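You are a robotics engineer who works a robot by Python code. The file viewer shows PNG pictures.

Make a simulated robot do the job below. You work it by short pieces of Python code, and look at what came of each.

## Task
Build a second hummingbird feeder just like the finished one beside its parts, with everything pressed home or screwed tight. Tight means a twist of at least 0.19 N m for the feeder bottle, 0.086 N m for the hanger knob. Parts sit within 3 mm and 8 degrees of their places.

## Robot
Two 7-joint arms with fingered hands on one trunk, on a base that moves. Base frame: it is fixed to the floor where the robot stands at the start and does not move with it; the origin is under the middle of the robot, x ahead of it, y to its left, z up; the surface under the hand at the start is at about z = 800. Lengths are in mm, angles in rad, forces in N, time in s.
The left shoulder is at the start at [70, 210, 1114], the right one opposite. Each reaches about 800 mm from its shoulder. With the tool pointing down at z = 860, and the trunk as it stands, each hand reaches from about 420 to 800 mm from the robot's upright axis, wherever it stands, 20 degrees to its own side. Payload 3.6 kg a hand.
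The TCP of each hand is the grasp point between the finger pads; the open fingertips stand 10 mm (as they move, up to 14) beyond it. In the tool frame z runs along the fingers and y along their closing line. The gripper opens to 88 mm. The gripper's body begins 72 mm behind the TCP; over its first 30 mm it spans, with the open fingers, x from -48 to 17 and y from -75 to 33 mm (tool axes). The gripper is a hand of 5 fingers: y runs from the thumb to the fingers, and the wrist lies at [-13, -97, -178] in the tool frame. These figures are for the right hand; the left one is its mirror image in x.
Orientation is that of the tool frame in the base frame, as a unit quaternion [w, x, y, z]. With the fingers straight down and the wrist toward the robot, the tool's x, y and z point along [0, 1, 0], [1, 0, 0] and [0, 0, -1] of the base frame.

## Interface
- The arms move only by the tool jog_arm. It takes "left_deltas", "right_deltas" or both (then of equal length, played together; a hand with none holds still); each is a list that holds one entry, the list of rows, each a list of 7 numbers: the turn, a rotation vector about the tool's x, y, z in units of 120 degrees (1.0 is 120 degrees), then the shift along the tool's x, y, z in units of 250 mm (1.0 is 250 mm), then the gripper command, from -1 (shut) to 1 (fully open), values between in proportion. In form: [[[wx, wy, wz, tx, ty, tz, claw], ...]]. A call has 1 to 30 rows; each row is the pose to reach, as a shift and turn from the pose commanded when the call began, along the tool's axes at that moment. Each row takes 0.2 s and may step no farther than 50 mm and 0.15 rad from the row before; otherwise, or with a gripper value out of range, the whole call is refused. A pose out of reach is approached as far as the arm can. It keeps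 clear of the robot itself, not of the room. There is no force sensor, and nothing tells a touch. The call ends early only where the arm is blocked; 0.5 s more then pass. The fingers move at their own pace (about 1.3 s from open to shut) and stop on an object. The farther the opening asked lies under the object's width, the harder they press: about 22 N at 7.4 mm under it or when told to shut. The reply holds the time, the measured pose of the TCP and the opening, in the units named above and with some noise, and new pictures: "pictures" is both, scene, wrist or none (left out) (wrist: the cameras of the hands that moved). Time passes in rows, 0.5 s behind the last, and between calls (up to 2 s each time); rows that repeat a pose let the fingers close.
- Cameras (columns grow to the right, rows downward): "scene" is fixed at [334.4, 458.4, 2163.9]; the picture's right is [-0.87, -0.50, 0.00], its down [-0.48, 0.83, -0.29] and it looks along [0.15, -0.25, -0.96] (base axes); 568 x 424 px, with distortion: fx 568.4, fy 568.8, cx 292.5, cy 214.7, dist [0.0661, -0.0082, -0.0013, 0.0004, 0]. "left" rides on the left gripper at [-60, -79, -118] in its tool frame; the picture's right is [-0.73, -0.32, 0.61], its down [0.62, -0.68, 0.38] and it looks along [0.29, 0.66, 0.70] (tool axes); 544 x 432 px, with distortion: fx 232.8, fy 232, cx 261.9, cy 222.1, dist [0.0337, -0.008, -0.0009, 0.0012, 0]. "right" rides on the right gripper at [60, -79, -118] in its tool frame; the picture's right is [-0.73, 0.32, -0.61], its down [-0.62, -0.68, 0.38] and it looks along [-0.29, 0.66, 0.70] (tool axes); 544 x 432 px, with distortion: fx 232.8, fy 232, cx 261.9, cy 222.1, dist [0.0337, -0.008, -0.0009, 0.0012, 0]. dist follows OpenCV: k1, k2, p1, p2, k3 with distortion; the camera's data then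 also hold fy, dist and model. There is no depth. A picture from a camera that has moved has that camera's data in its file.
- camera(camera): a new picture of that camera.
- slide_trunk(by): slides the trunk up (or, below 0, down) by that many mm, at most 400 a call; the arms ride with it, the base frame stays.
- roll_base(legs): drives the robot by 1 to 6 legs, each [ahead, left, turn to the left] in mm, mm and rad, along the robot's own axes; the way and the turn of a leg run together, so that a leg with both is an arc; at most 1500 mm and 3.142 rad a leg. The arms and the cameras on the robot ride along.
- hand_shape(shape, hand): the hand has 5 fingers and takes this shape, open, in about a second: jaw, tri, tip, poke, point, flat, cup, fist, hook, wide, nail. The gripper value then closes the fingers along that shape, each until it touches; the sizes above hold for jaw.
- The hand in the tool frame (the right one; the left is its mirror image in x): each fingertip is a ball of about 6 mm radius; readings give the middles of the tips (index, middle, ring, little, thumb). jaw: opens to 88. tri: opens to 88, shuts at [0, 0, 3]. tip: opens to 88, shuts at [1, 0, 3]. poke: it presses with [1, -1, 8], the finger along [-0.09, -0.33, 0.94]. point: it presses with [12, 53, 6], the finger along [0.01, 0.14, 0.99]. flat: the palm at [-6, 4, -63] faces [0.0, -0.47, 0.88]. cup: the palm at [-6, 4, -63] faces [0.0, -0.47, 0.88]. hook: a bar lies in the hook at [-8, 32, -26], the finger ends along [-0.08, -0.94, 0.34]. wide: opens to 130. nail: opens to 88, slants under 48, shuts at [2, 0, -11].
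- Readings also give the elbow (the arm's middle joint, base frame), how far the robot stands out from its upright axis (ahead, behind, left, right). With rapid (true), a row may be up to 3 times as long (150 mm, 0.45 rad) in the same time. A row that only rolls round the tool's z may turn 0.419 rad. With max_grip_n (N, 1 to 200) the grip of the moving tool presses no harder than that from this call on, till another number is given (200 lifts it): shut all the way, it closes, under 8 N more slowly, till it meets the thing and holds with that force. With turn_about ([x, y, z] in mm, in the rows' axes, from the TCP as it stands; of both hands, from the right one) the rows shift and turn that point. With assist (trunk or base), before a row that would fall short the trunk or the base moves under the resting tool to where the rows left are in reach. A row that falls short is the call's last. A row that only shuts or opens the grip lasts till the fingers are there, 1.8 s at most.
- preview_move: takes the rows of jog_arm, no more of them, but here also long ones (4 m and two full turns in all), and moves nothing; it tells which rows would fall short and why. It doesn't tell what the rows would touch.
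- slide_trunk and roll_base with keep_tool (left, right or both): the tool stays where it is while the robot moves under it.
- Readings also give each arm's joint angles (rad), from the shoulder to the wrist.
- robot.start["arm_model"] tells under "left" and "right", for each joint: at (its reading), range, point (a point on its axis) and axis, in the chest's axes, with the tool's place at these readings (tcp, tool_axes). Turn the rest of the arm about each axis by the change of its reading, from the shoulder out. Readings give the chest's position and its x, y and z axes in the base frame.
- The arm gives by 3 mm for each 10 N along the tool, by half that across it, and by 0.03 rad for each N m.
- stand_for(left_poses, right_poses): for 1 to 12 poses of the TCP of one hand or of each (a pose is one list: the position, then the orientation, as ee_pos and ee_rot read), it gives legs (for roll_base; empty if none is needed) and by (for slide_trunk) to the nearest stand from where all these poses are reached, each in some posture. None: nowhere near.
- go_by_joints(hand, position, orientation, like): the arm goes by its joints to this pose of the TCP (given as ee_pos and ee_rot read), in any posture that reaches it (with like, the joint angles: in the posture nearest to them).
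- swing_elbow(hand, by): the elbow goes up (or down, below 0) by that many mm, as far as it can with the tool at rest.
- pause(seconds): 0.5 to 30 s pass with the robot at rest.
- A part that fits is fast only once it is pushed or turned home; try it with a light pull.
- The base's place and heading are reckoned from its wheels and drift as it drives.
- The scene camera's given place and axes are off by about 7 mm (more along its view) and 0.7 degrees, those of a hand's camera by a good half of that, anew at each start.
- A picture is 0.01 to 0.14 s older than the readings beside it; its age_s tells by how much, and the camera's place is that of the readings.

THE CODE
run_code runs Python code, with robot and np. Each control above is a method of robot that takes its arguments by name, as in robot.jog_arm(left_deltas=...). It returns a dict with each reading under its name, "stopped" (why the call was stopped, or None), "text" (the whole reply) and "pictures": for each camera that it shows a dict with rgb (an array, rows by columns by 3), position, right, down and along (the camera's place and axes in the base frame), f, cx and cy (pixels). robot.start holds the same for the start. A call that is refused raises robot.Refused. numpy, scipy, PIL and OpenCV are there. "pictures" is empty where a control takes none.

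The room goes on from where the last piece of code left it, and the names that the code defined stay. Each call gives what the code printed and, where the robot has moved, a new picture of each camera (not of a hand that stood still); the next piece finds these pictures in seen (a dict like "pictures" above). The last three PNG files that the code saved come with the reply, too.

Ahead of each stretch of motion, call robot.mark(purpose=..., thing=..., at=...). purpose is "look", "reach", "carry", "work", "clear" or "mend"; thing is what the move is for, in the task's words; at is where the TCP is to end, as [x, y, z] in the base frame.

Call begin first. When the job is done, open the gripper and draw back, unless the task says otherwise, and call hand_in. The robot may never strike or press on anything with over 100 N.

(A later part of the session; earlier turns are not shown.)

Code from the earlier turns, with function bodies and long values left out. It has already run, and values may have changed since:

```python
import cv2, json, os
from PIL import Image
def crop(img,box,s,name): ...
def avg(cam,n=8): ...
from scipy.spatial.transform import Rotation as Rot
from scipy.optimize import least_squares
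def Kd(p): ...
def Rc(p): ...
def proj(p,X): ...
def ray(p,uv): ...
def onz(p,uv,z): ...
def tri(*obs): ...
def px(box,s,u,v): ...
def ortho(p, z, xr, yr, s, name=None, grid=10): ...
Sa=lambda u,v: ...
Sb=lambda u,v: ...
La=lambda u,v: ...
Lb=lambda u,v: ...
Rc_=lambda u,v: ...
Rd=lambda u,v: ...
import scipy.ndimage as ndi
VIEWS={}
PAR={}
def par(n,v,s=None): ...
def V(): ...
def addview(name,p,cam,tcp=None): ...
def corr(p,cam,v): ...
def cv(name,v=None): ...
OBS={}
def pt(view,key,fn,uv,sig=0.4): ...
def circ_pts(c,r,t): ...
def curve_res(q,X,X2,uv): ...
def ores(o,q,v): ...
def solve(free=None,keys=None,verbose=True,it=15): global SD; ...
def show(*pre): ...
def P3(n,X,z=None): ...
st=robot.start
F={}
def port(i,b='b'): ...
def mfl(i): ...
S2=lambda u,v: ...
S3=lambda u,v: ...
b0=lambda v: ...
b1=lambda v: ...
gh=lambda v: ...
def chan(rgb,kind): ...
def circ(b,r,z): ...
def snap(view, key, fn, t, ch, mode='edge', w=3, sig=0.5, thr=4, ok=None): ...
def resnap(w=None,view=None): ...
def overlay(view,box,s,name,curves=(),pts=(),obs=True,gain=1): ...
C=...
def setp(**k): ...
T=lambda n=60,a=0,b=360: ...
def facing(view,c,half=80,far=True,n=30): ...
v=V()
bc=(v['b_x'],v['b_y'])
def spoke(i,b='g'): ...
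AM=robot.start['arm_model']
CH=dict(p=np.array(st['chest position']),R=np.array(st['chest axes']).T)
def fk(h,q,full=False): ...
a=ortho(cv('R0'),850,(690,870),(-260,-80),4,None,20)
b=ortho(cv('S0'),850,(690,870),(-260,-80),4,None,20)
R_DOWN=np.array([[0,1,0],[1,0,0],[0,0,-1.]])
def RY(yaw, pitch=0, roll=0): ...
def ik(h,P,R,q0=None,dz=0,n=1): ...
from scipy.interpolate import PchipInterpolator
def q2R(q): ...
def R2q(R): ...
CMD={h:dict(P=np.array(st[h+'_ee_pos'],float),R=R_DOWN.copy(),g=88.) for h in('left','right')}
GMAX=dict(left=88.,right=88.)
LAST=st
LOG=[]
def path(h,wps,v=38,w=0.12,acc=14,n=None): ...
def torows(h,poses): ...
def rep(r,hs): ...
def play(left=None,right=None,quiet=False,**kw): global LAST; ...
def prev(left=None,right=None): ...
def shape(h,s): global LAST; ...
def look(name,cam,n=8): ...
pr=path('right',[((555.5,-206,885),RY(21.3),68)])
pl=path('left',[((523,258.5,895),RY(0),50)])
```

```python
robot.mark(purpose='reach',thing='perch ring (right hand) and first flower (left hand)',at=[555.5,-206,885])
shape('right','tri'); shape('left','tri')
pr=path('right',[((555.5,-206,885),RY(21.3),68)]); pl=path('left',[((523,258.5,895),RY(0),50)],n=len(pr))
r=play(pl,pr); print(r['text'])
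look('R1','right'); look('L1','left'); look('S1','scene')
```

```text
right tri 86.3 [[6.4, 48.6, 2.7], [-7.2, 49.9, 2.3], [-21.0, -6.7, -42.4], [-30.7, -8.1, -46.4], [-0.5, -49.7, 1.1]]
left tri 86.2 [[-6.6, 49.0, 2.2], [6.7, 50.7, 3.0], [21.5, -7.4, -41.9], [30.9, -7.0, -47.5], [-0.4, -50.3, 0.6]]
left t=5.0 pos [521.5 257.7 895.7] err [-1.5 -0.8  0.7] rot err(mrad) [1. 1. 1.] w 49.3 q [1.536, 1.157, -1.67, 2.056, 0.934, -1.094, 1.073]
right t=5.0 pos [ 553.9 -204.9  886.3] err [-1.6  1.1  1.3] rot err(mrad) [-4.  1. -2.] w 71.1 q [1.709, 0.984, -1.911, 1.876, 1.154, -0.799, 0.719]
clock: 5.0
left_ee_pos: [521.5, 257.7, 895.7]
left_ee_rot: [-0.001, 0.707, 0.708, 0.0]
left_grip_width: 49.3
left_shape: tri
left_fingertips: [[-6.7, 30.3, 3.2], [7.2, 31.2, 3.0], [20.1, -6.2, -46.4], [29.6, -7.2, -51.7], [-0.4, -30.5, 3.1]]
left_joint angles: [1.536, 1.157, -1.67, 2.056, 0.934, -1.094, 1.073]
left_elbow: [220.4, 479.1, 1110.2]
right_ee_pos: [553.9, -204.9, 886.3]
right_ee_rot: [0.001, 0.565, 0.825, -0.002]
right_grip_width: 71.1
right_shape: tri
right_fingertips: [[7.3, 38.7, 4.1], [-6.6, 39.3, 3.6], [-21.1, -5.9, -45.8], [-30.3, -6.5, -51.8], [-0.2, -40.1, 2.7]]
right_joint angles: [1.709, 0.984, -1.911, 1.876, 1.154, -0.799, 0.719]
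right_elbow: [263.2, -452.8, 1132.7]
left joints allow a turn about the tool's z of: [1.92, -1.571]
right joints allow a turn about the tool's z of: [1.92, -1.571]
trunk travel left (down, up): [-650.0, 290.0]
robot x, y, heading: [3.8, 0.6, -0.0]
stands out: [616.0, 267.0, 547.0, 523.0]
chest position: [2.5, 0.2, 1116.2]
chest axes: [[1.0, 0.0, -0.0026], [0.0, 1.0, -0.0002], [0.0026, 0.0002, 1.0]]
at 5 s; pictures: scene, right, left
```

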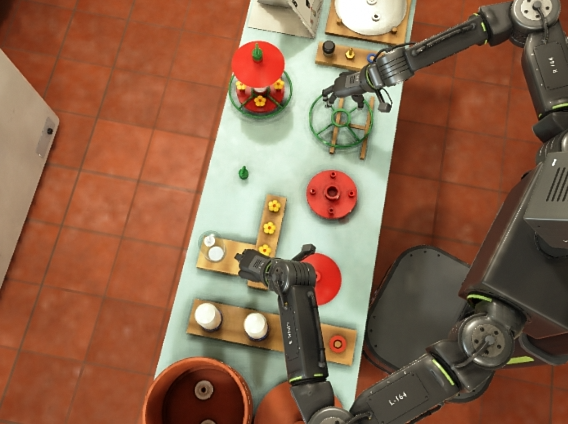

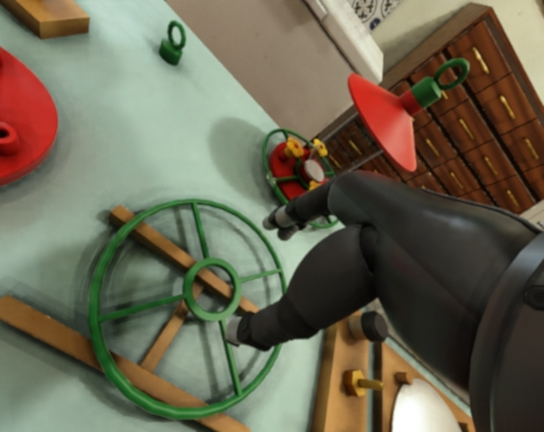

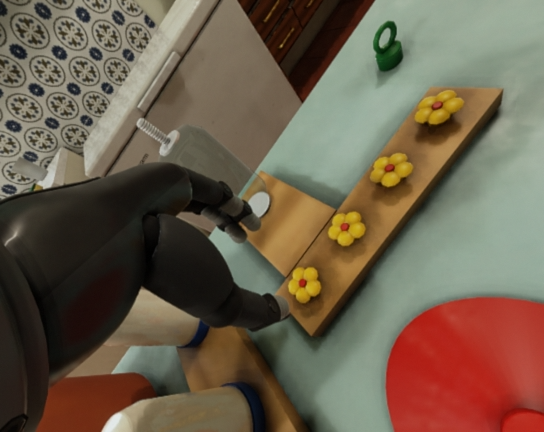

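```python
def blob(view,X,ch,rad,frac=0.5):
    q=cv(view) if isinstance(view,str) else view; im=ndi.gaussian_filter(chan(q['rgb'],ch),0.5); c=proj(q,X)[0] if len(X)==3 else np.array(X,float)
    H,W=im.shape; yy,xx=np.mgrid[:H,:W]
    m=(xx-c[0])**2+(yy-c[1])**2<rad**2
    if m.sum()<5: return None
    j=np.argmax(np.where(m,im,-1e9)); c=np.array([xx.ravel()[j],yy.ravel()[j]],float)
    for _ in range(3):
        m=(xx-c[0])**2+(yy-c[1])**2<rad**2; lo=np.percentile(im[m],25); hi=np.percentile(im[m],98)
        wg=np.clip((im-lo)/(hi-lo)-frac+0.15,0,0.3)*m; c=np.array([(wg*xx).sum(),(wg*yy).sum()])/wg.sum()
    return c
v=V()
for i in range(1,5):
    k='f%d'%i
    for w,rad in(('L1',8),('L0',5),('S1',2.8)):
        if w=='S1' and i==4: continue
        c=blob(w,F[k](v),'red',rad); print(w,k,c,c-proj(cv(w),F[k](v))[0]); pt(w,k,F[k],c,.25)
for w in('L1',): print(snap(w,'roof',C['roof'],T(80),'red','edge',6,thr=15))
print(snap('S1','roof',C['roof'],T(80),'red','edge',3,thr=15))
print(snap('R1','ring',C['ring'],T(100),'green','ridge',9,thr=2))
for i in range(4): print(snap('R1','sp%d'%i,spoke(i),np.linspace(32,74,10),'green','ridge',7,thr=2))
solve(); resnap(); solve()
show('scene','left','right'); show('f','k_','b','d_','m_','g_','r_'); show('L1','R1')
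overlay('R1',(0,0,272,220),5,'a.png',[C[k] for k in('rim','po3','pi3')],[F[k](V()) for k in('k1','k2')])
overlay('R1',(160,230,290,360),9,'b.png',[C[k] for k in('hubo','hubi')])
overlay('L1',(220,60,520,350),4,'c.png',[],[F[k](V()) for k in F])
```

```text
L1 f1 [436.85 104.63] [ 0.56 -1.09]
L0 f1 [386.69 154.93] [-0.35 -0.44]
S1 f1 [273.94 205.24] [0.05 0.1 ]
L1 f2 [388.92 167.31] [ 0.43 -0.48]
L0 f2 [359.38 191.02] [-0.46 -0.16]
S1 f2 [269.02 227.27] [-0.11 -0.  ]
L1 f3 [344.01 226.44] [0.02 0.2 ]
L0 f3 [333.43 225.72] [-0.37 -0.08]
S1 f3 [264.12 249.96] [-0.2   0.04]
L1 f4 [301.79 282.43] [ 0.47 -0.14]
L0 f4 [308.01 259.66] [-0.23 -0.11]
27
45
90
10
10
10
10
   ('S0', 'k4') rms 0.54 [-0.19 -0.74]
   ('S1', 'roof') rms 0.81 45
   ('R1', 'ring') rms 0.61 90
   ('R1', 'sp3') rms 0.76 10
   ('S0', 'k4') rms 0.54 [-0.19 -0.74]
   ('S1', 'roof') rms 0.81 45
   ('R1', 'sp3') rms 0.59 9
scene_tx=7.2(5.2); scene_rx=-0.0030(0.0035); scene_ty=-1.8(5.1); scene_ry=-0.0078(0.0034); scene_tz=-5.7(4.2); scene_rz=0.0022(0.0038); left_tx=3.7(2.1); left_rx=0.0031(0.0033); left_ty=3.5(2.0); left_ry=-0.0106(0.0033); left_tz=1.0(2.1); left_rz=0.0027(0.0036); right_tx=-4.7(1.9); right_rx=-0.0008(0.0028); right_ty=-1.8(1.8); right_ry=-0.0020(0.0029); right_tz=-1.4(1.9); right_rz=-0.0084(0.0031)
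f1_x=576.8(1.9); f1_y=95.8(1.8); f_z=834.5(2.1); f2_x=557.9(2.0); f2_y=150.7(1.8); f3_x=539.0(2.1); f3_y=205.4(1.8); f4_x=520.2(2.2); f4_y=259.9(1.9); k_z=817.7(2.2); b_x=470.3(1.7); b_y=-7.1(1.8); b_yaw=0.4554(0.0052); d_portR=47.8(0.2); d_portz=834.1(2.1); m_x=775.0(2.0); m_y=-166.4(1.8); m_yaw=0.5457(0.0094); d_flz=851.5(2.5); bo_x=638.6(2.3); bo_y=268.7(1.9); bo_z0=822.4(2.6); bo_z1=943.8(2.2); g_x=551.9(1.7); g_y=-203.0(1.7); g_hubz=822.9(2.9); d_rimR=63.6(0.4); d_rimz=822.2(2.2); d_ringR=81.4(0.2); g_z=820.4(2.1); d_hubRo=25.0(0.0000); d_hubRi=18.4(0.0000); d_colRo=18.0(0.0000); d_colRi=12.0(0.0000); d_colz=837.9(3.7); d_pRo=8.0(0.0000); d_pRi=4.0(0.0000); r_x=402.3(2.1); r_y=199.4(2.0); d_roofR=64.8(0.2); r_z=804.5(2.2); r_bz=838.4(3.3); d_bossR=12.0(0.0000); d_holeR=4.5(0.0000); g_yaw=-0.4133(0.0041)
R1_ntx=-0.1(0.3); R1_nrx=-0.0(0.0014); R1_nty=-0.1(0.3); R1_nry=0.0(0.0014); R1_ntz=-0.0(0.3); R1_nrz=0.0(0.0013); L1_ntx=-0.1(0.3); L1_nrx=0.0(0.0014); L1_nty=0.1(0.3); L1_nry=0.0(0.0015); L1_ntz=0.2(0.3); L1_nrz=-0.0(0.0012)
at 5 s; pictures: a.png, b.png, c.png
```

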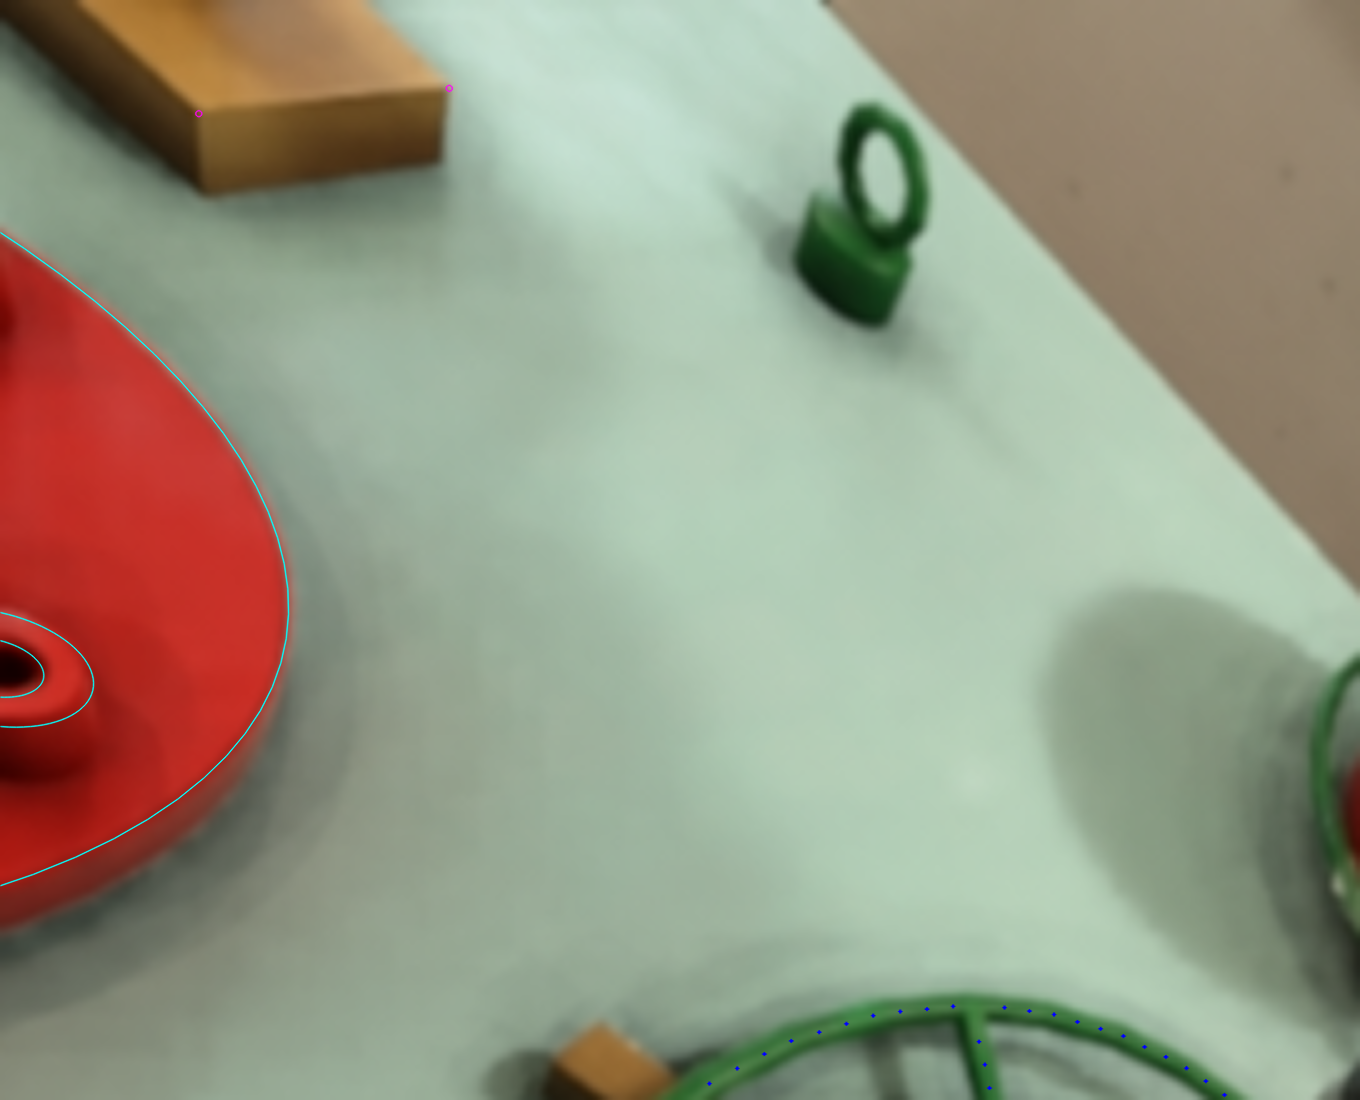

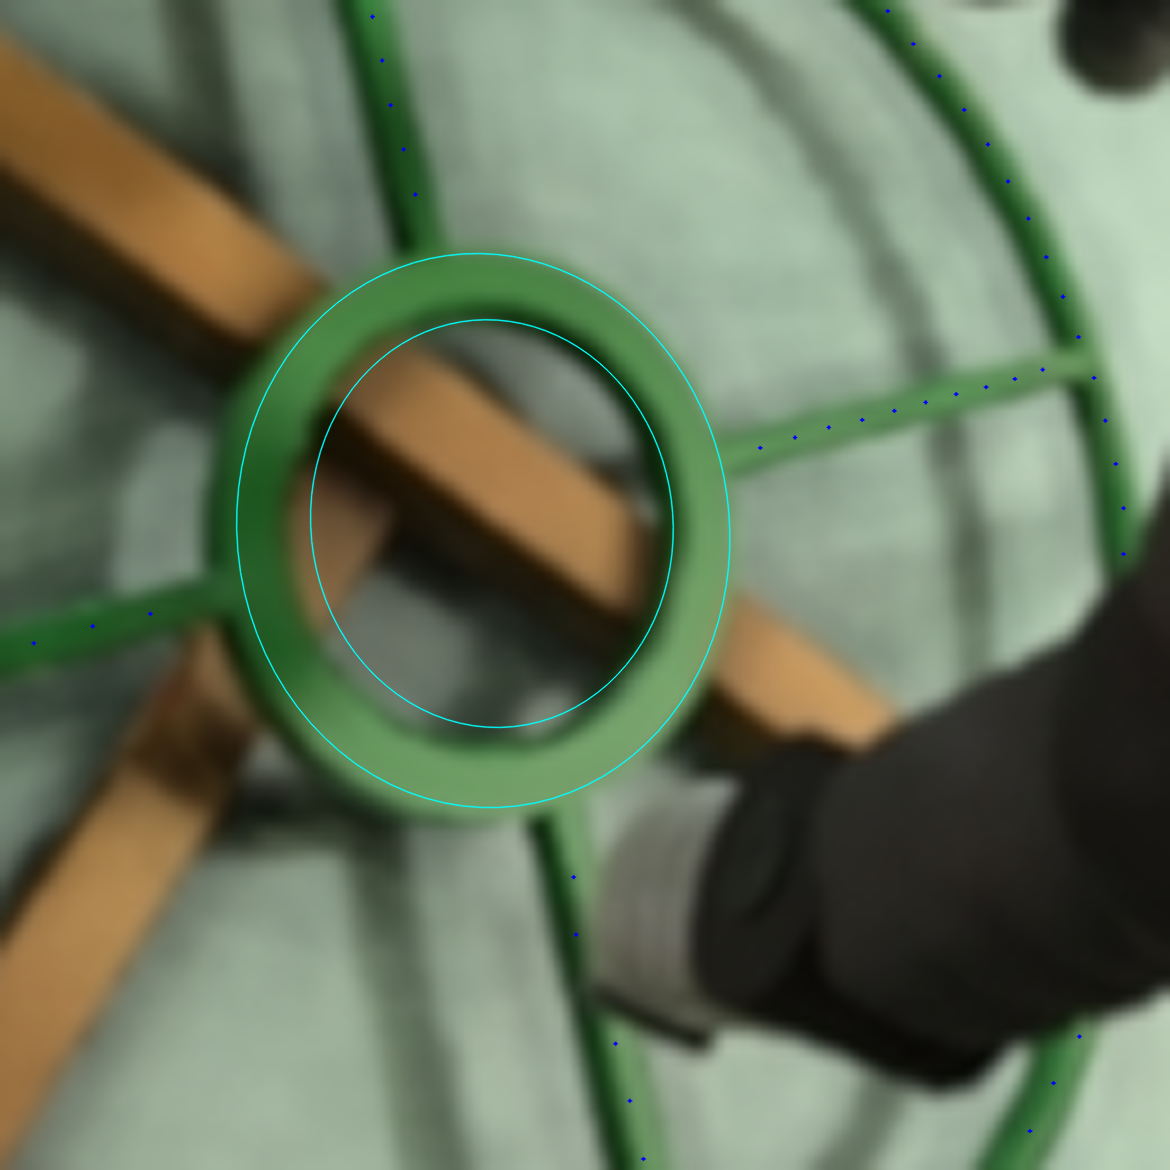

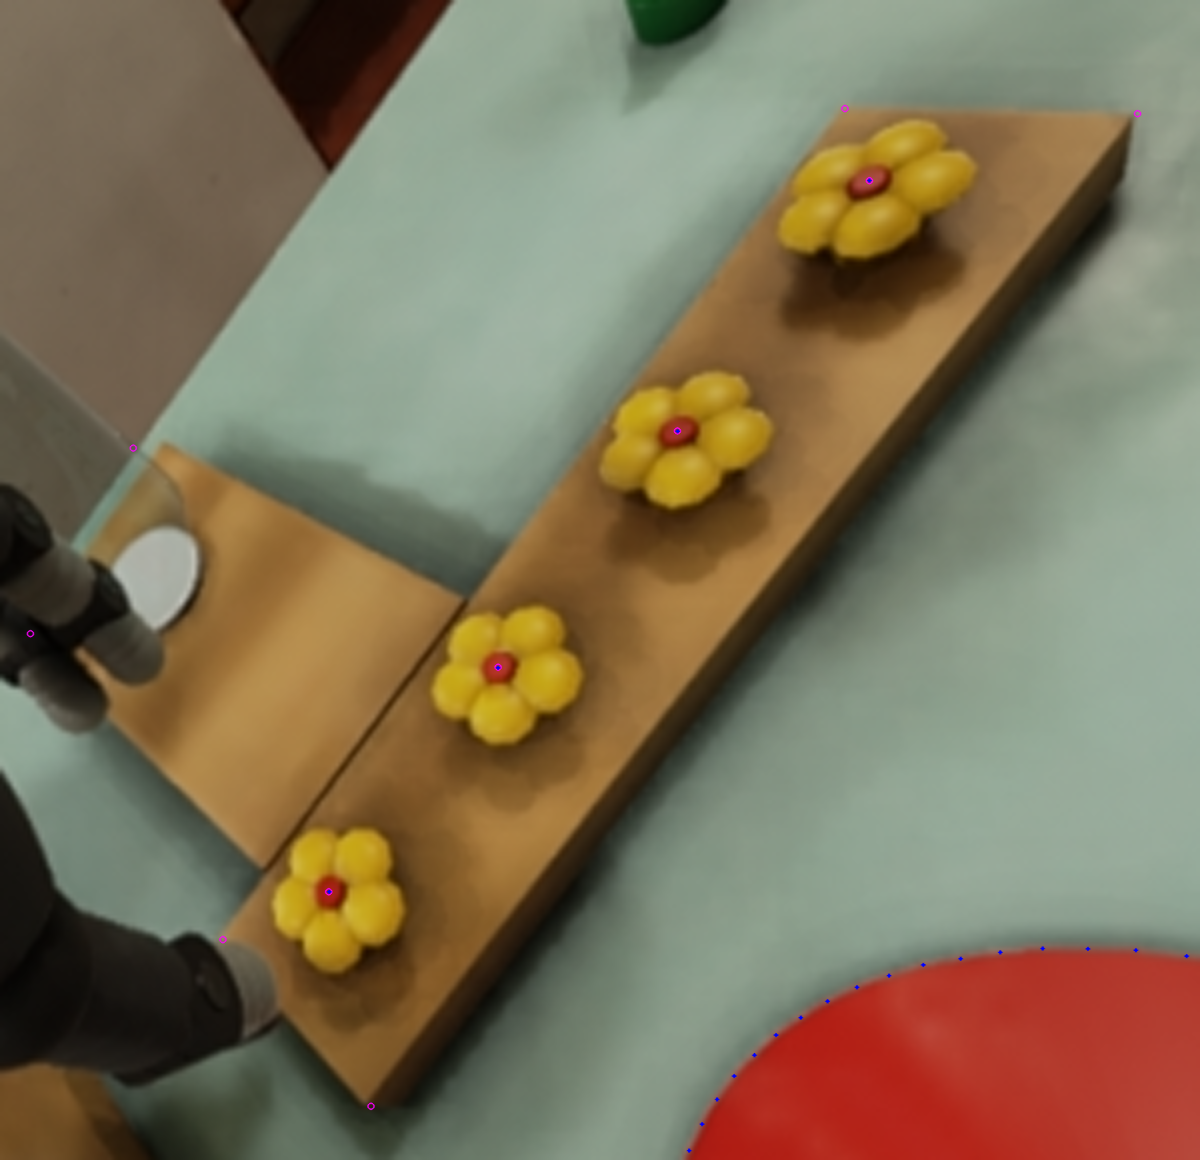

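```python
A=lambda u,v: px((0,0),5,u,v); B=lambda u,v: px((220,60),4,u,v)
pt('R1','k1',F['k1'],A(199,111),.5); pt('R1','k2',F['k2'],A(449,87),.6)
par('t_z',802)
kb=lambda n:(lambda v:[v[n+'_x'],v[n+'_y'],v['t_z']])
pt('R1','k1b',kb('k1'),A(205,197),.7); pt('R1','k2b',kb('k2'),A(441,162),.7)
pt('L1','k1',F['k1'],B(1136,114),.6); pt('L1','k2',F['k2'],B(842,107),.7); pt('L1','k3',F['k3'],B(370,1106),.6)
setp(d_hubRi=20,d_hubRo=25.7,g_hubz=822)
gc=(552,-203)
print(snap('R1','hubi',C['hubi'],facing('R1',gc,70),'nY','edge',2.5), snap('R1','hubo',C['hubo'],facing('R1',gc,70),'nY','edge',2.5))
print(snap('R1','hubi2',C['hubi'],facing('R1',gc,60,False),'ngreen','edge',2.5,thr=3))
print(snap('R1','rim',C['rim'],facing('R1',(470,-7),100,n=60),'red','edge',3))
OBS.pop(('R1','sp3'))
solve(); show('left','right'); show('f','k_','b','d_','m_','g_','r_','t_')
def sph(q,c,r,t):
    d=np.array(c)-q['position']; D=np.linalg.norm(d); d=d/D; e1=np.cross(d,q['down']); e1/=np.linalg.norm(e1); e1=-e1; e2=np.cross(e1,d)
    return np.array(c)-d*r*r/D+r*np.sqrt(1-r*r/D/D)*(np.cos(t)[:,None]*e1+np.sin(t)[:,None]*e2)
def tips(view):
    w=VIEWS[view]; rd=w['read'] if 'read' in w else st; h=w['cam']
    return np.array(rd[h+'_ee_pos'])+np.array(rd[h+'_fingertips'])@q2R(rd[h+'_ee_rot']).T
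ims=[]
for w,box in(('R1',(215,190,315,360)),('L1',(205,185,305,355))):
    ims.append(overlay(w,box,7,None,[sph(cv(w),c,6,T(40)) for c in tips(w)[[0,1,4]]],obs=False,gain=1.8))
Image.fromarray(np.hstack(ims)).save('a.png')
overlay('R1',(160,230,290,360),8,'b.png',[C[k] for k in('hubo','hubi')])
crop(VIEWS['R1']['p']['rgb'],(250,40,480,240),5,'c.png')
```

```text
30 20
30
14
   ('S0', 'k4') rms 0.54 [-0.17 -0.74]
   ('S1', 'roof') rms 0.81 45
left_tx=3.4(2.0); left_rx=0.0035(0.0033); left_ty=3.7(2.0); left_ry=-0.0108(0.0032); left_tz=1.1(2.0); left_rz=0.0027(0.0036); right_tx=-4.5(1.9); right_rx=-0.0003(0.0028); right_ty=-2.3(1.8); right_ry=-0.0003(0.0029); right_tz=-1.3(1.9); right_rz=-0.0080(0.0030)
f1_x=576.7(1.9); f1_y=96.2(1.8); f_z=834.6(2.1); f2_x=557.8(1.9); f2_y=151.0(1.8); f3_x=538.9(2.0); f3_y=205.8(1.8); f4_x=520.1(2.2); f4_y=260.2(1.9); k_z=817.9(2.0); b_x=470.3(1.7); b_y=-6.6(1.8); b_yaw=0.4559(0.0051); d_portR=47.8(0.2); d_portz=834.3(2.1); m_x=774.9(1.9); m_y=-165.8(1.8); m_yaw=0.5460(0.0093); d_flz=851.4(2.5); bo_x=638.5(2.3); bo_y=269.1(1.9); bo_z0=822.5(2.5); bo_z1=943.9(2.2); g_x=552.0(1.7); g_y=-202.6(1.7); g_hubz=822.4(2.0); d_rimR=63.6(0.3); d_rimz=822.2(2.0); d_ringR=81.4(0.2); g_z=820.4(2.0); d_hubRo=25.8(0.2); d_hubRi=20.0(0.1); d_colRo=18.0(0.0000); d_colRi=12.0(0.0000); d_colz=838.0(3.7); d_pRo=8.0(0.0000); d_pRi=4.0(0.0000); r_x=402.2(2.1); r_y=199.8(2.0); d_roofR=64.8(0.2); r_z=804.6(2.1); r_bz=838.6(3.3); d_bossR=12.0(0.0000); d_holeR=4.5(0.0000); g_yaw=-0.4133(0.0040); t_z=802.7(2.1)
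at 5 s; pictures: a.png, b.png, c.png
```

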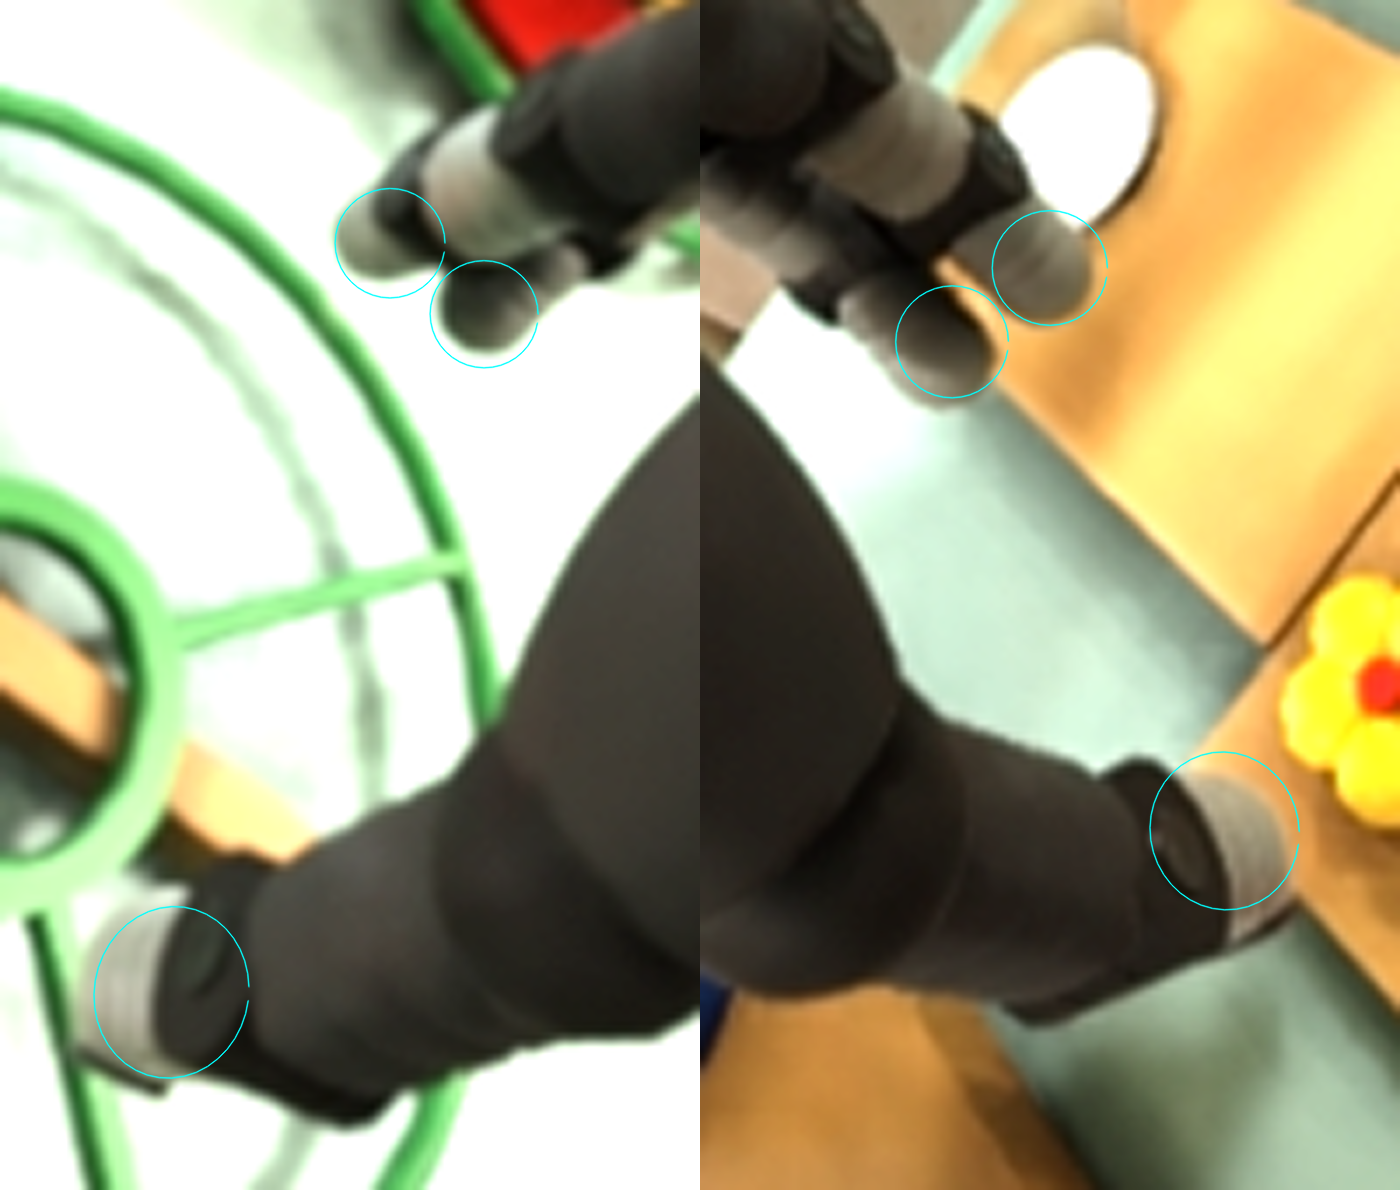

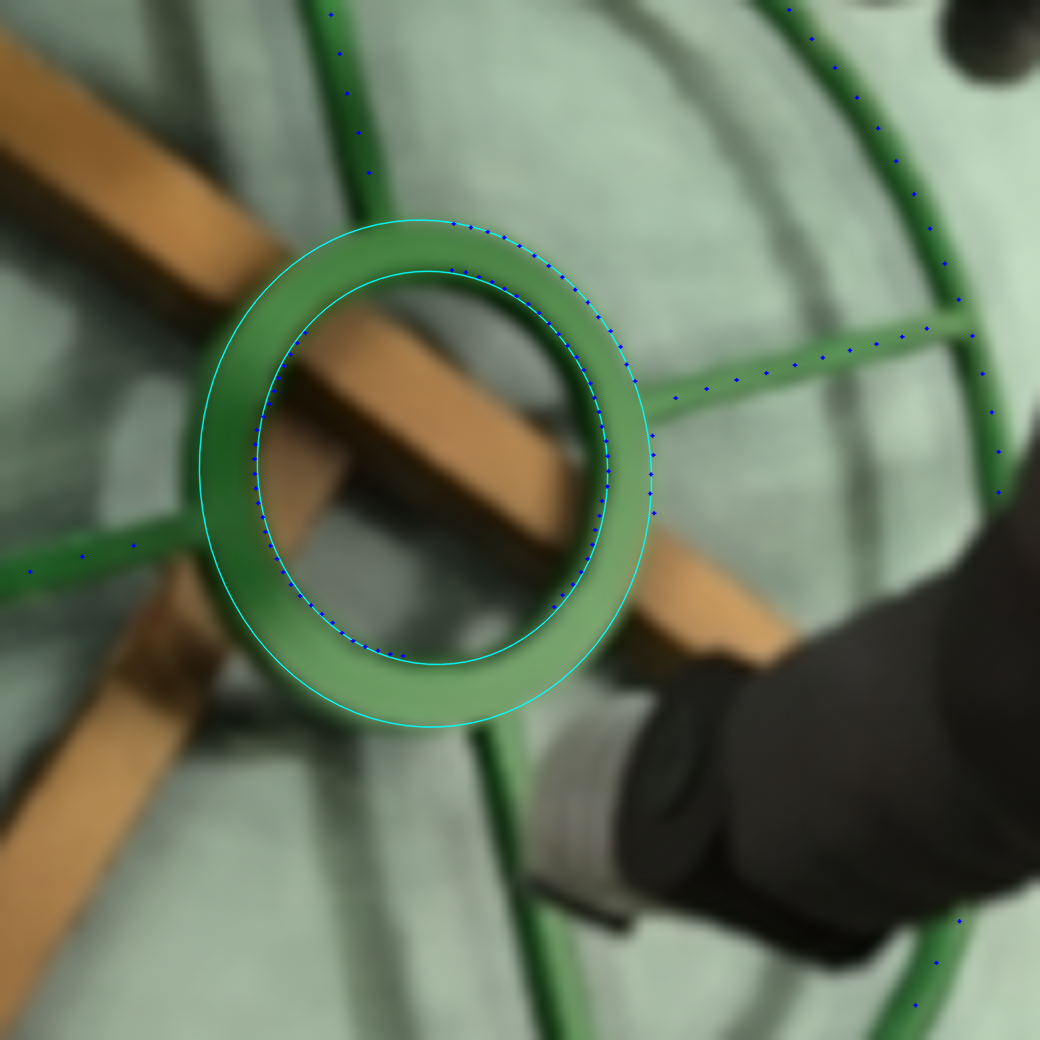

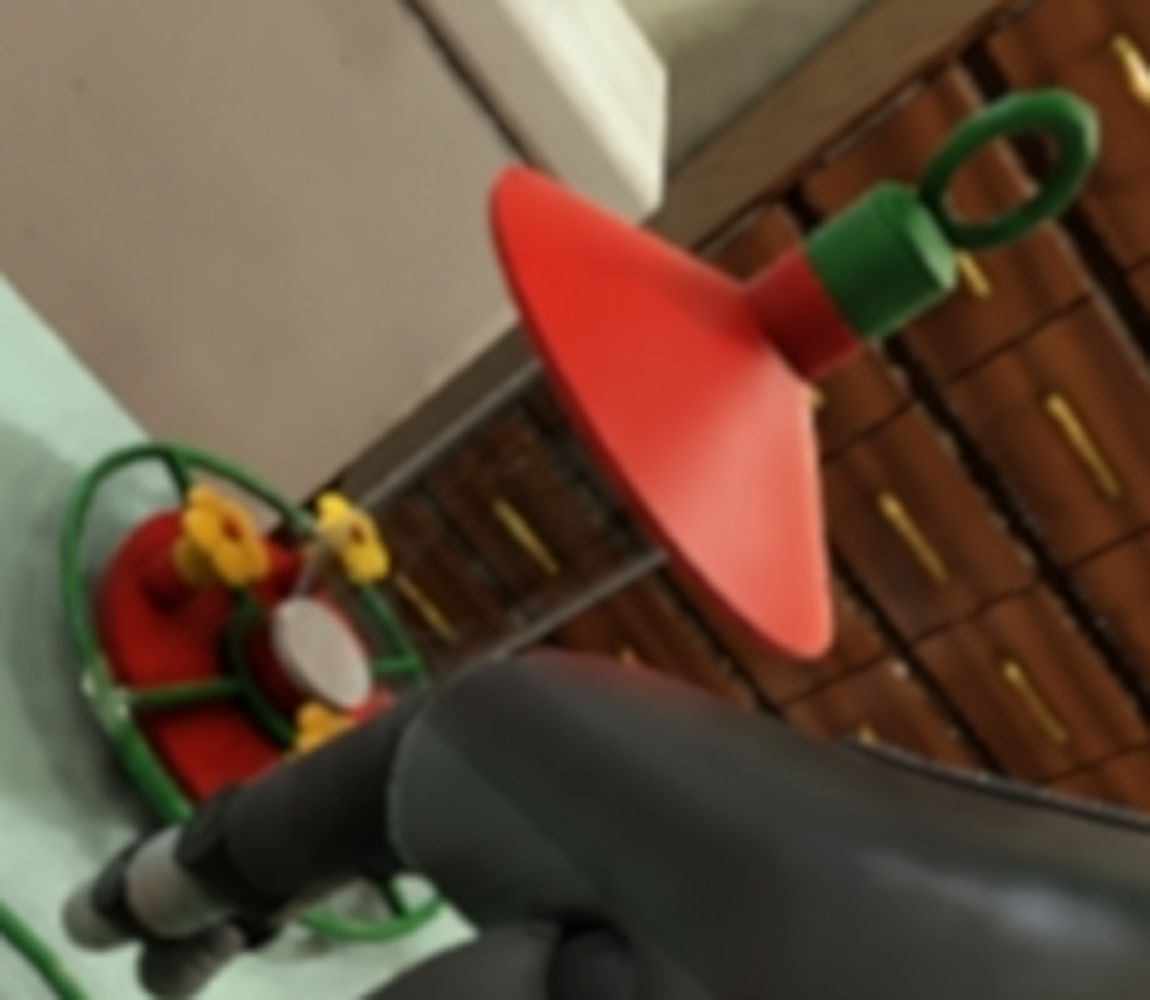

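```python
def tippt(view,i,uv,sig=1.0):
    X=tips(view)[i]; pt(view,'tip%d'%i,lambda v:X+np.array([v[view+'_nt'+a] for a in 'xyz']),uv,sig)
Ar=lambda u,v: px((215,190),7,u,v); Al=lambda u,v: px((205,185),7,u-700,v)
tippt('R1',0,Ar(381,236)); tippt('R1',1,Ar(484,305)); tippt('R1',4,Ar(160,992),1.5)
tippt('L1',0,Al(1044,272)); tippt('L1',1,Al(944,354)); tippt('L1',4,Al(1212,850),1.5)
# model feeder
par('m_gz',825); par('m_roofz',935); par('m_discz',840)
C['mring']=circ('m','d_ringR','m_gz'); C['mroof']=circ('m','d_roofR','m_roofz')
Cc=lambda u,v: px((250,40),5,u,v)
pt('R1','m1',mfl(1),Cc(232,528),.5); pt('R1','m0',mfl(0),Cc(362,535),.7)
md=lambda v:[v['m_x'],v['m_y'],v['m_discz']]
pt('R1','mdisc',md,Cc(321,653),.5); pt('R0','mdisc',md,Rd(492,602),.5)
par('m_loopz',1000); ml=lambda v:[v['m_x'],v['m_y'],v['m_loopz']]
pt('R1','mloop',ml,Cc(1006,168),.6); pt('R0','mloop',ml,Rd(912,287),.6)
solve(verbose=2)
for w in('S0','R0','R1'): print(snap(w,'mring',C['mring'],T(70),'green','ridge',4,thr=2.5))
solve(verbose=2)
show('left','right'); show('f','k_','b','d_','m_','g_','r_','t_')
v=V(); mc=lambda r,z: circ_pts((v['m_x'],v['m_y'],z),r,np.linspace(0,2*np.pi,60))
def sideview(q,c,zr,rr,s,name=None,gain=1):
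    # picture mapped on the upright plane through the axis c, facing the camera
    d=np.array(c[:2])-q['position'][:2]; d/=np.linalg.norm(d); e=np.array([d[1],-d[0],0])
    zs=np.arange(zr[1],zr[0],-1/s); us=np.arange(-rr,rr,1/s); ZZ,UU=np.meshgrid(zs,us,indexing='ij')
    X=np.array([c[0],c[1],0])+UU.reshape(-1,1)*e+ZZ.reshape(-1,1)*[0,0,1]
    uv=proj(q,X).astype(np.float32).reshape(len(zs),len(us),2)
    im=cv2.remap(np.clip(q['rgb']*float(gain),0,255).astype(np.uint8),uv[...,0],uv[...,1],cv2.INTER_CUBIC)
    st_=5 if s>=6 else 10
    for z in range(int(np.ceil(zr[0]/st_))*st_,int(zr[1]),st_):
        r=int(round((zr[1]-z)*s)); cv2.line(im,(0,r),(8,r),(0,255,255),1); cv2.putText(im,str(z),(10,r+4),0,0.4,(0,255,255),1); cv2.line(im,(int(rr*s)-2,r),(int(rr*s)+2,r),(0,255,255),1)
    for u in range(-int(rr/st_)*st_,int(rr),st_):
        cc=int(round((u+rr)*s)); cv2.line(im,(cc,0),(cc,8),(0,255,255),1); cv2.putText(im,str(u),(cc-8,20),0,0.35,(0,255,255),1)
    if name: Image.fromarray(im).save(name)
    return im
sideview(cv('R1'),(v['m_x'],v['m_y']),(770,1030),95,5,'a.png',1.3)
sideview(cv('L1'),(v['bo_x'],v['bo_y']),(800,985),50,6,'b.png',1.3)
```

```text
49
55
46
left_tx=4.0(0.7); left_rx=0.0038(0.0031); left_ty=2.6(0.7); left_ry=-0.0111(0.0030); left_tz=1.5(1.2); left_rz=0.0030(0.0022); right_tx=-4.2(0.6); right_rx=-0.0004(0.0021); right_ty=-1.5(0.6); right_ry=-0.0019(0.0020); right_tz=-0.4(1.1); right_rz=-0.0088(0.0020)
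f1_x=577.4(1.0); f1_y=95.3(0.6); f_z=834.4(1.2); f2_x=558.5(0.9); f2_y=150.1(0.5); f3_x=539.5(0.9); f3_y=204.8(0.6); f4_x=520.7(1.0); f4_y=259.2(0.7); k_z=817.4(1.1); b_x=471.1(0.7); b_y=-7.7(0.6); b_yaw=0.4551(0.0041); d_portR=47.8(0.2); d_portz=833.8(1.2); m_x=775.5(1.1); m_y=-166.5(0.7); m_yaw=0.5464(0.0072); d_flz=851.3(1.2); bo_x=639.1(1.3); bo_y=268.1(0.7); bo_z0=822.0(1.9); bo_z1=943.5(1.3); g_x=552.6(0.9); g_y=-203.6(0.6); g_hubz=821.9(1.1); d_rimR=63.6(0.3); d_rimz=821.9(1.1); d_ringR=81.4(0.2); g_z=819.9(1.1); d_hubRo=25.8(0.2); d_hubRi=20.0(0.1); d_colRo=18.0(0.0000); d_colRi=12.0(0.0000); d_colz=837.6(3.5); d_pRo=8.0(0.0000); d_pRi=4.0(0.0000); r_x=402.9(0.9); r_y=198.7(0.7); d_roofR=64.8(0.2); r_z=804.4(1.4); r_bz=838.5(3.0); d_bossR=12.0(0.0000); d_holeR=4.5(0.0000); g_yaw=-0.4143(0.0026); t_z=802.3(1.2); m_gz=826.1(1.2); m_roofz=935.0(0.0000); m_discz=840.1(1.3); m_loopz=1007.1(1.0)
at 5 s; pictures: a.png, b.png
```

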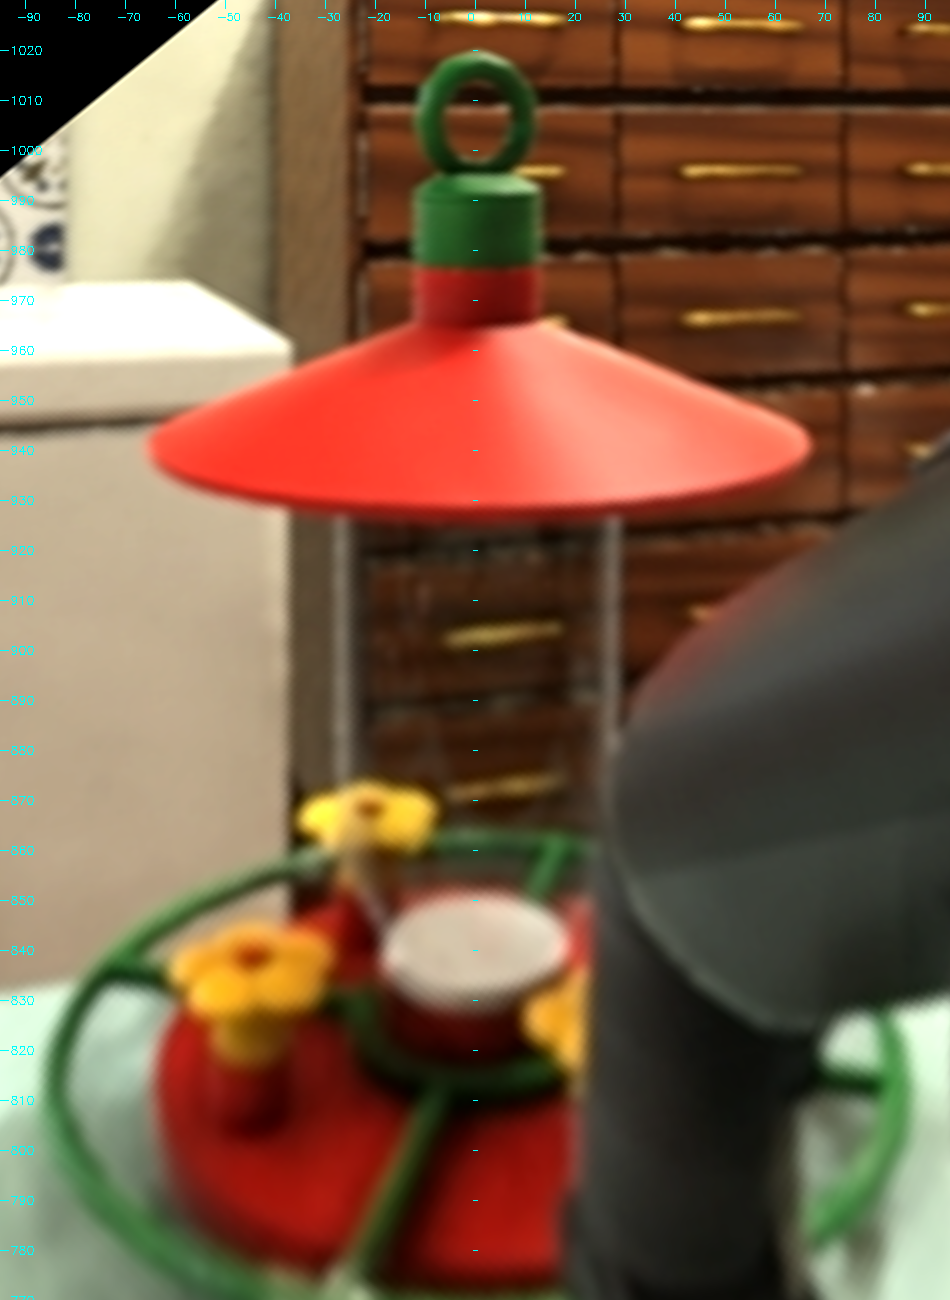

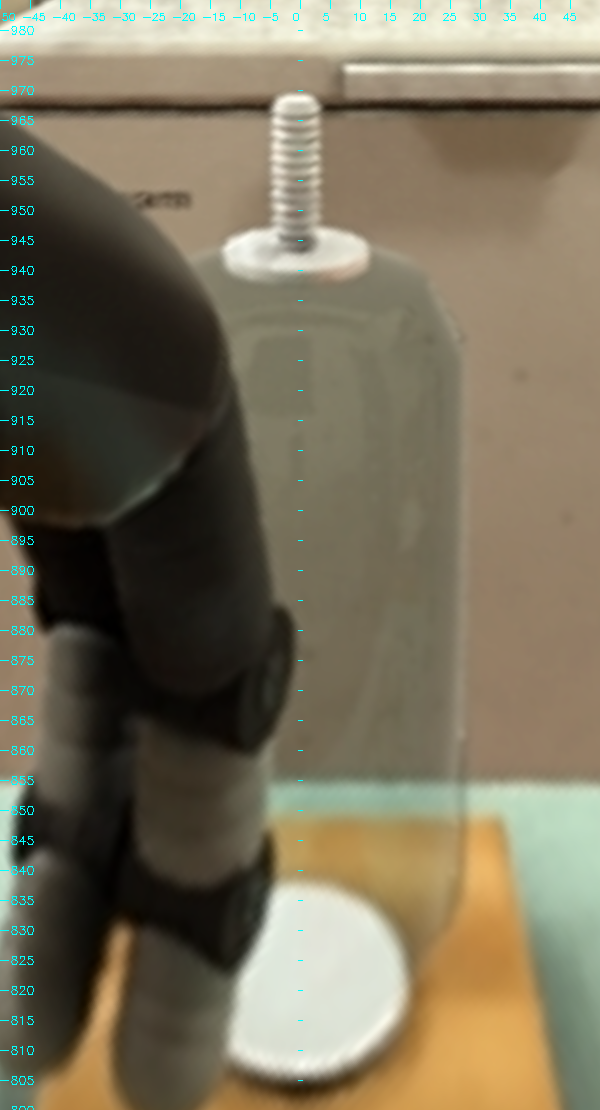

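```python
robot.mark(purpose='reach',thing='perch ring',at=[552.6,-203.6,823.3])
r=play(right=path('right',[((553.9,-204.4,850),RY(33),66),((553.9,-204.4,822.5),RY(33),64)],v=25,acc=10))
print(r['right_fingertips'])
look('R2','right')
print(snap('R2','ring',C['ring'],T(100),'green','ridge',10,thr=2))
solve(verbose=2)
print(snap('R2','hubi',C['hubi'],facing('R2',gc,70),'nY','edge',2.5),snap('R2','hubi2',C['hubi'],facing('R2',gc,60,False),'ngreen','edge',2.5,thr=3))
solve(verbose=2); show('right','g_','R2','b_')
overlay('R2',(130,150,370,400),5,'a.png',[C['hubo'],C['hubi']]+[sph(cv('R2'),c,5.5,T(40)) for c in tips('R2')[[0,1,4]]],gain=1.3)
print(tips('R2'))
```

```text
right t=6.8 pos [ 552.1 -203.9  823.7] err [-1.8  0.5  1.2] rot err(mrad) [-4.  2. -7.] w 61.7 q [1.632, 0.948, -2.007, 1.77, 1.246, -0.574, 0.436]
[[6.6, 37.8, 3.5], [-6.6, 37.8, 2.5], [-20.8, -5.7, -47.6], [-30.7, -6.5, -51.9], [-0.4, -39.2, 1.9]]
67
30 30
right_tx=-3.9(0.5); right_rx=0.0001(0.0019); right_ty=-1.6(0.5); right_ry=-0.0005(0.0018); right_tz=0.5(1.0); right_rz=-0.0085(0.0019); b_x=471.5(0.7); b_y=-8.0(0.5); b_yaw=0.4555(0.0041); g_x=553.3(0.8); g_y=-204.1(0.5); g_hubz=820.9(0.9); g_z=818.9(0.9); g_yaw=-0.4140(0.0026); R2_ntx=-0.0(0.3); R2_nrx=-0.0(0.0013); R2_nty=0.4(0.3); R2_nry=0.0(0.0013); R2_ntz=0.1(0.3); R2_nrz=0.0(0.0015)
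[[ 580.38 -177.98  820.05]
 [ 587.49 -189.09  821.08]
 [ 558.6  -224.33  871.36]
 [ 563.27 -233.08  875.68]
 [ 519.29 -225.37  821.94]]
at 7 s; pictures: scene, right, a.png
```

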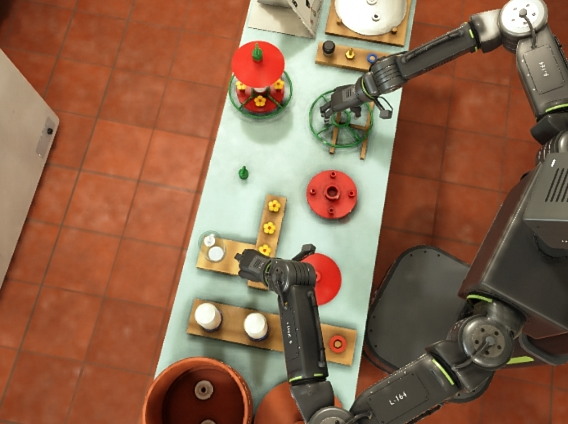

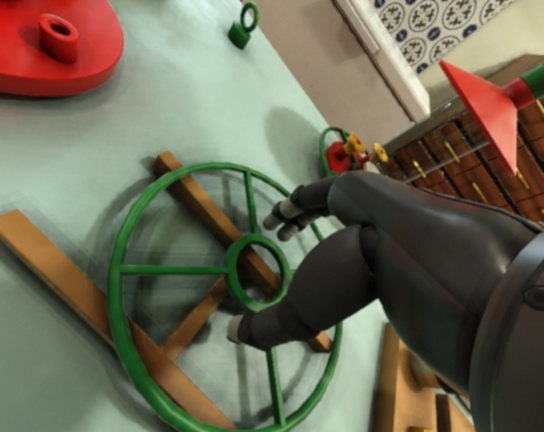

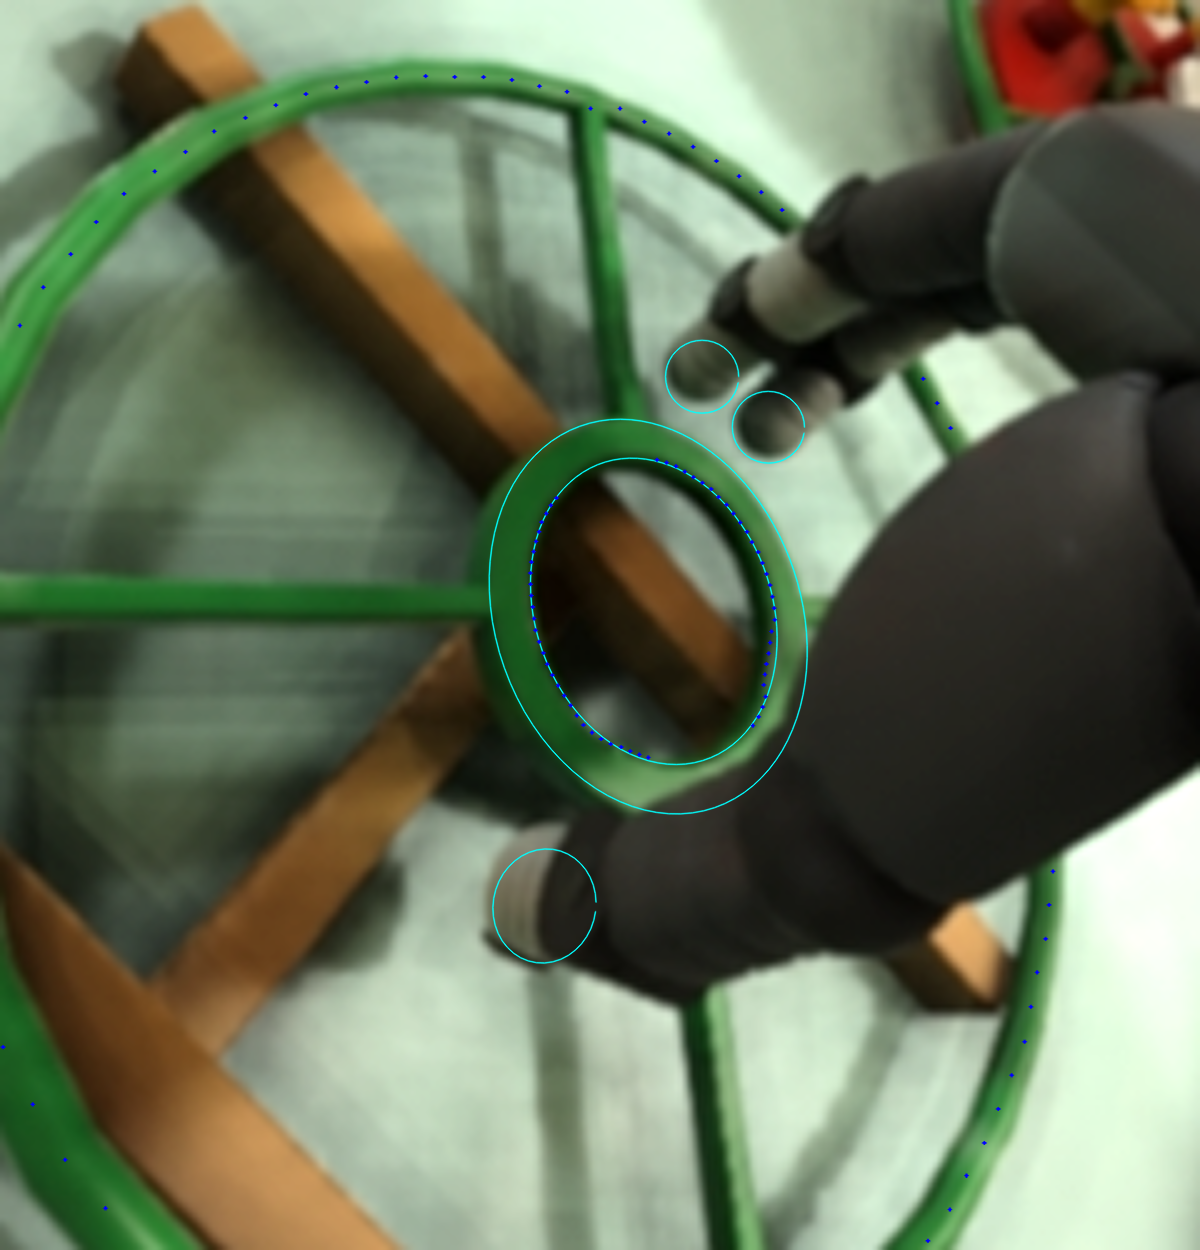

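```python
def hold(h,g,n=1): c=CMD[h]; return [(c['P'].copy(),c['R'].copy(),g)]*n
def rel(h,d,g=None,R=None): c=CMD[h]; return (c['P']+np.array(d,float),c['R'] if R is None else R,c['g'] if g is None else g)
p1=rel('right',(0.9,-0.3,-2.6),60)
r=play(right=[p1,(p1[0],p1[1],0)],max_grip_n=10); print(r['right_fingertips'])
robot.mark(purpose='carry',thing='perch ring',at=[471.5,-8,832])
r=play(right=path('right',[rel('right',(0,0,18))],v=8,acc=4)); print(r['right_fingertips'])
look('R3','right')
crop(VIEWS['R3']['p']['rgb'],(60,130,400,432),4,'a.png')
```

```text
right t=8.3 pos [ 553.5 -203.5  820.8] err [-1.3  1.2  0.9] rot err(mrad) [-4.  2. -7.] w 44.0 q [1.625, 0.944, -2.007, 1.763, 1.244, -0.569, 0.436]
[[7.3, 26.6, 3.1], [-8.4, 28.5, 2.7], [-20.7, -6.8, -49.5], [-30.2, -7.1, -54.0], [0.1, -28.6, 2.6]]
right t=10.0 pos [ 552.9 -203.6  838.5] err [-1.9  1.1  0.6] rot err(mrad) [-4.  2. -7.] w 25.3 q [1.658, 0.958, -1.991, 1.784, 1.281, -0.606, 0.414]
[[7.6, 17.2, 3.4], [-8.0, 18.3, 2.3], [-20.5, -6.2, -50.3], [-31.2, -6.1, -54.7], [1.5, -12.7, 0.2]]
at 10 s; pictures: scene, right, a.png
```

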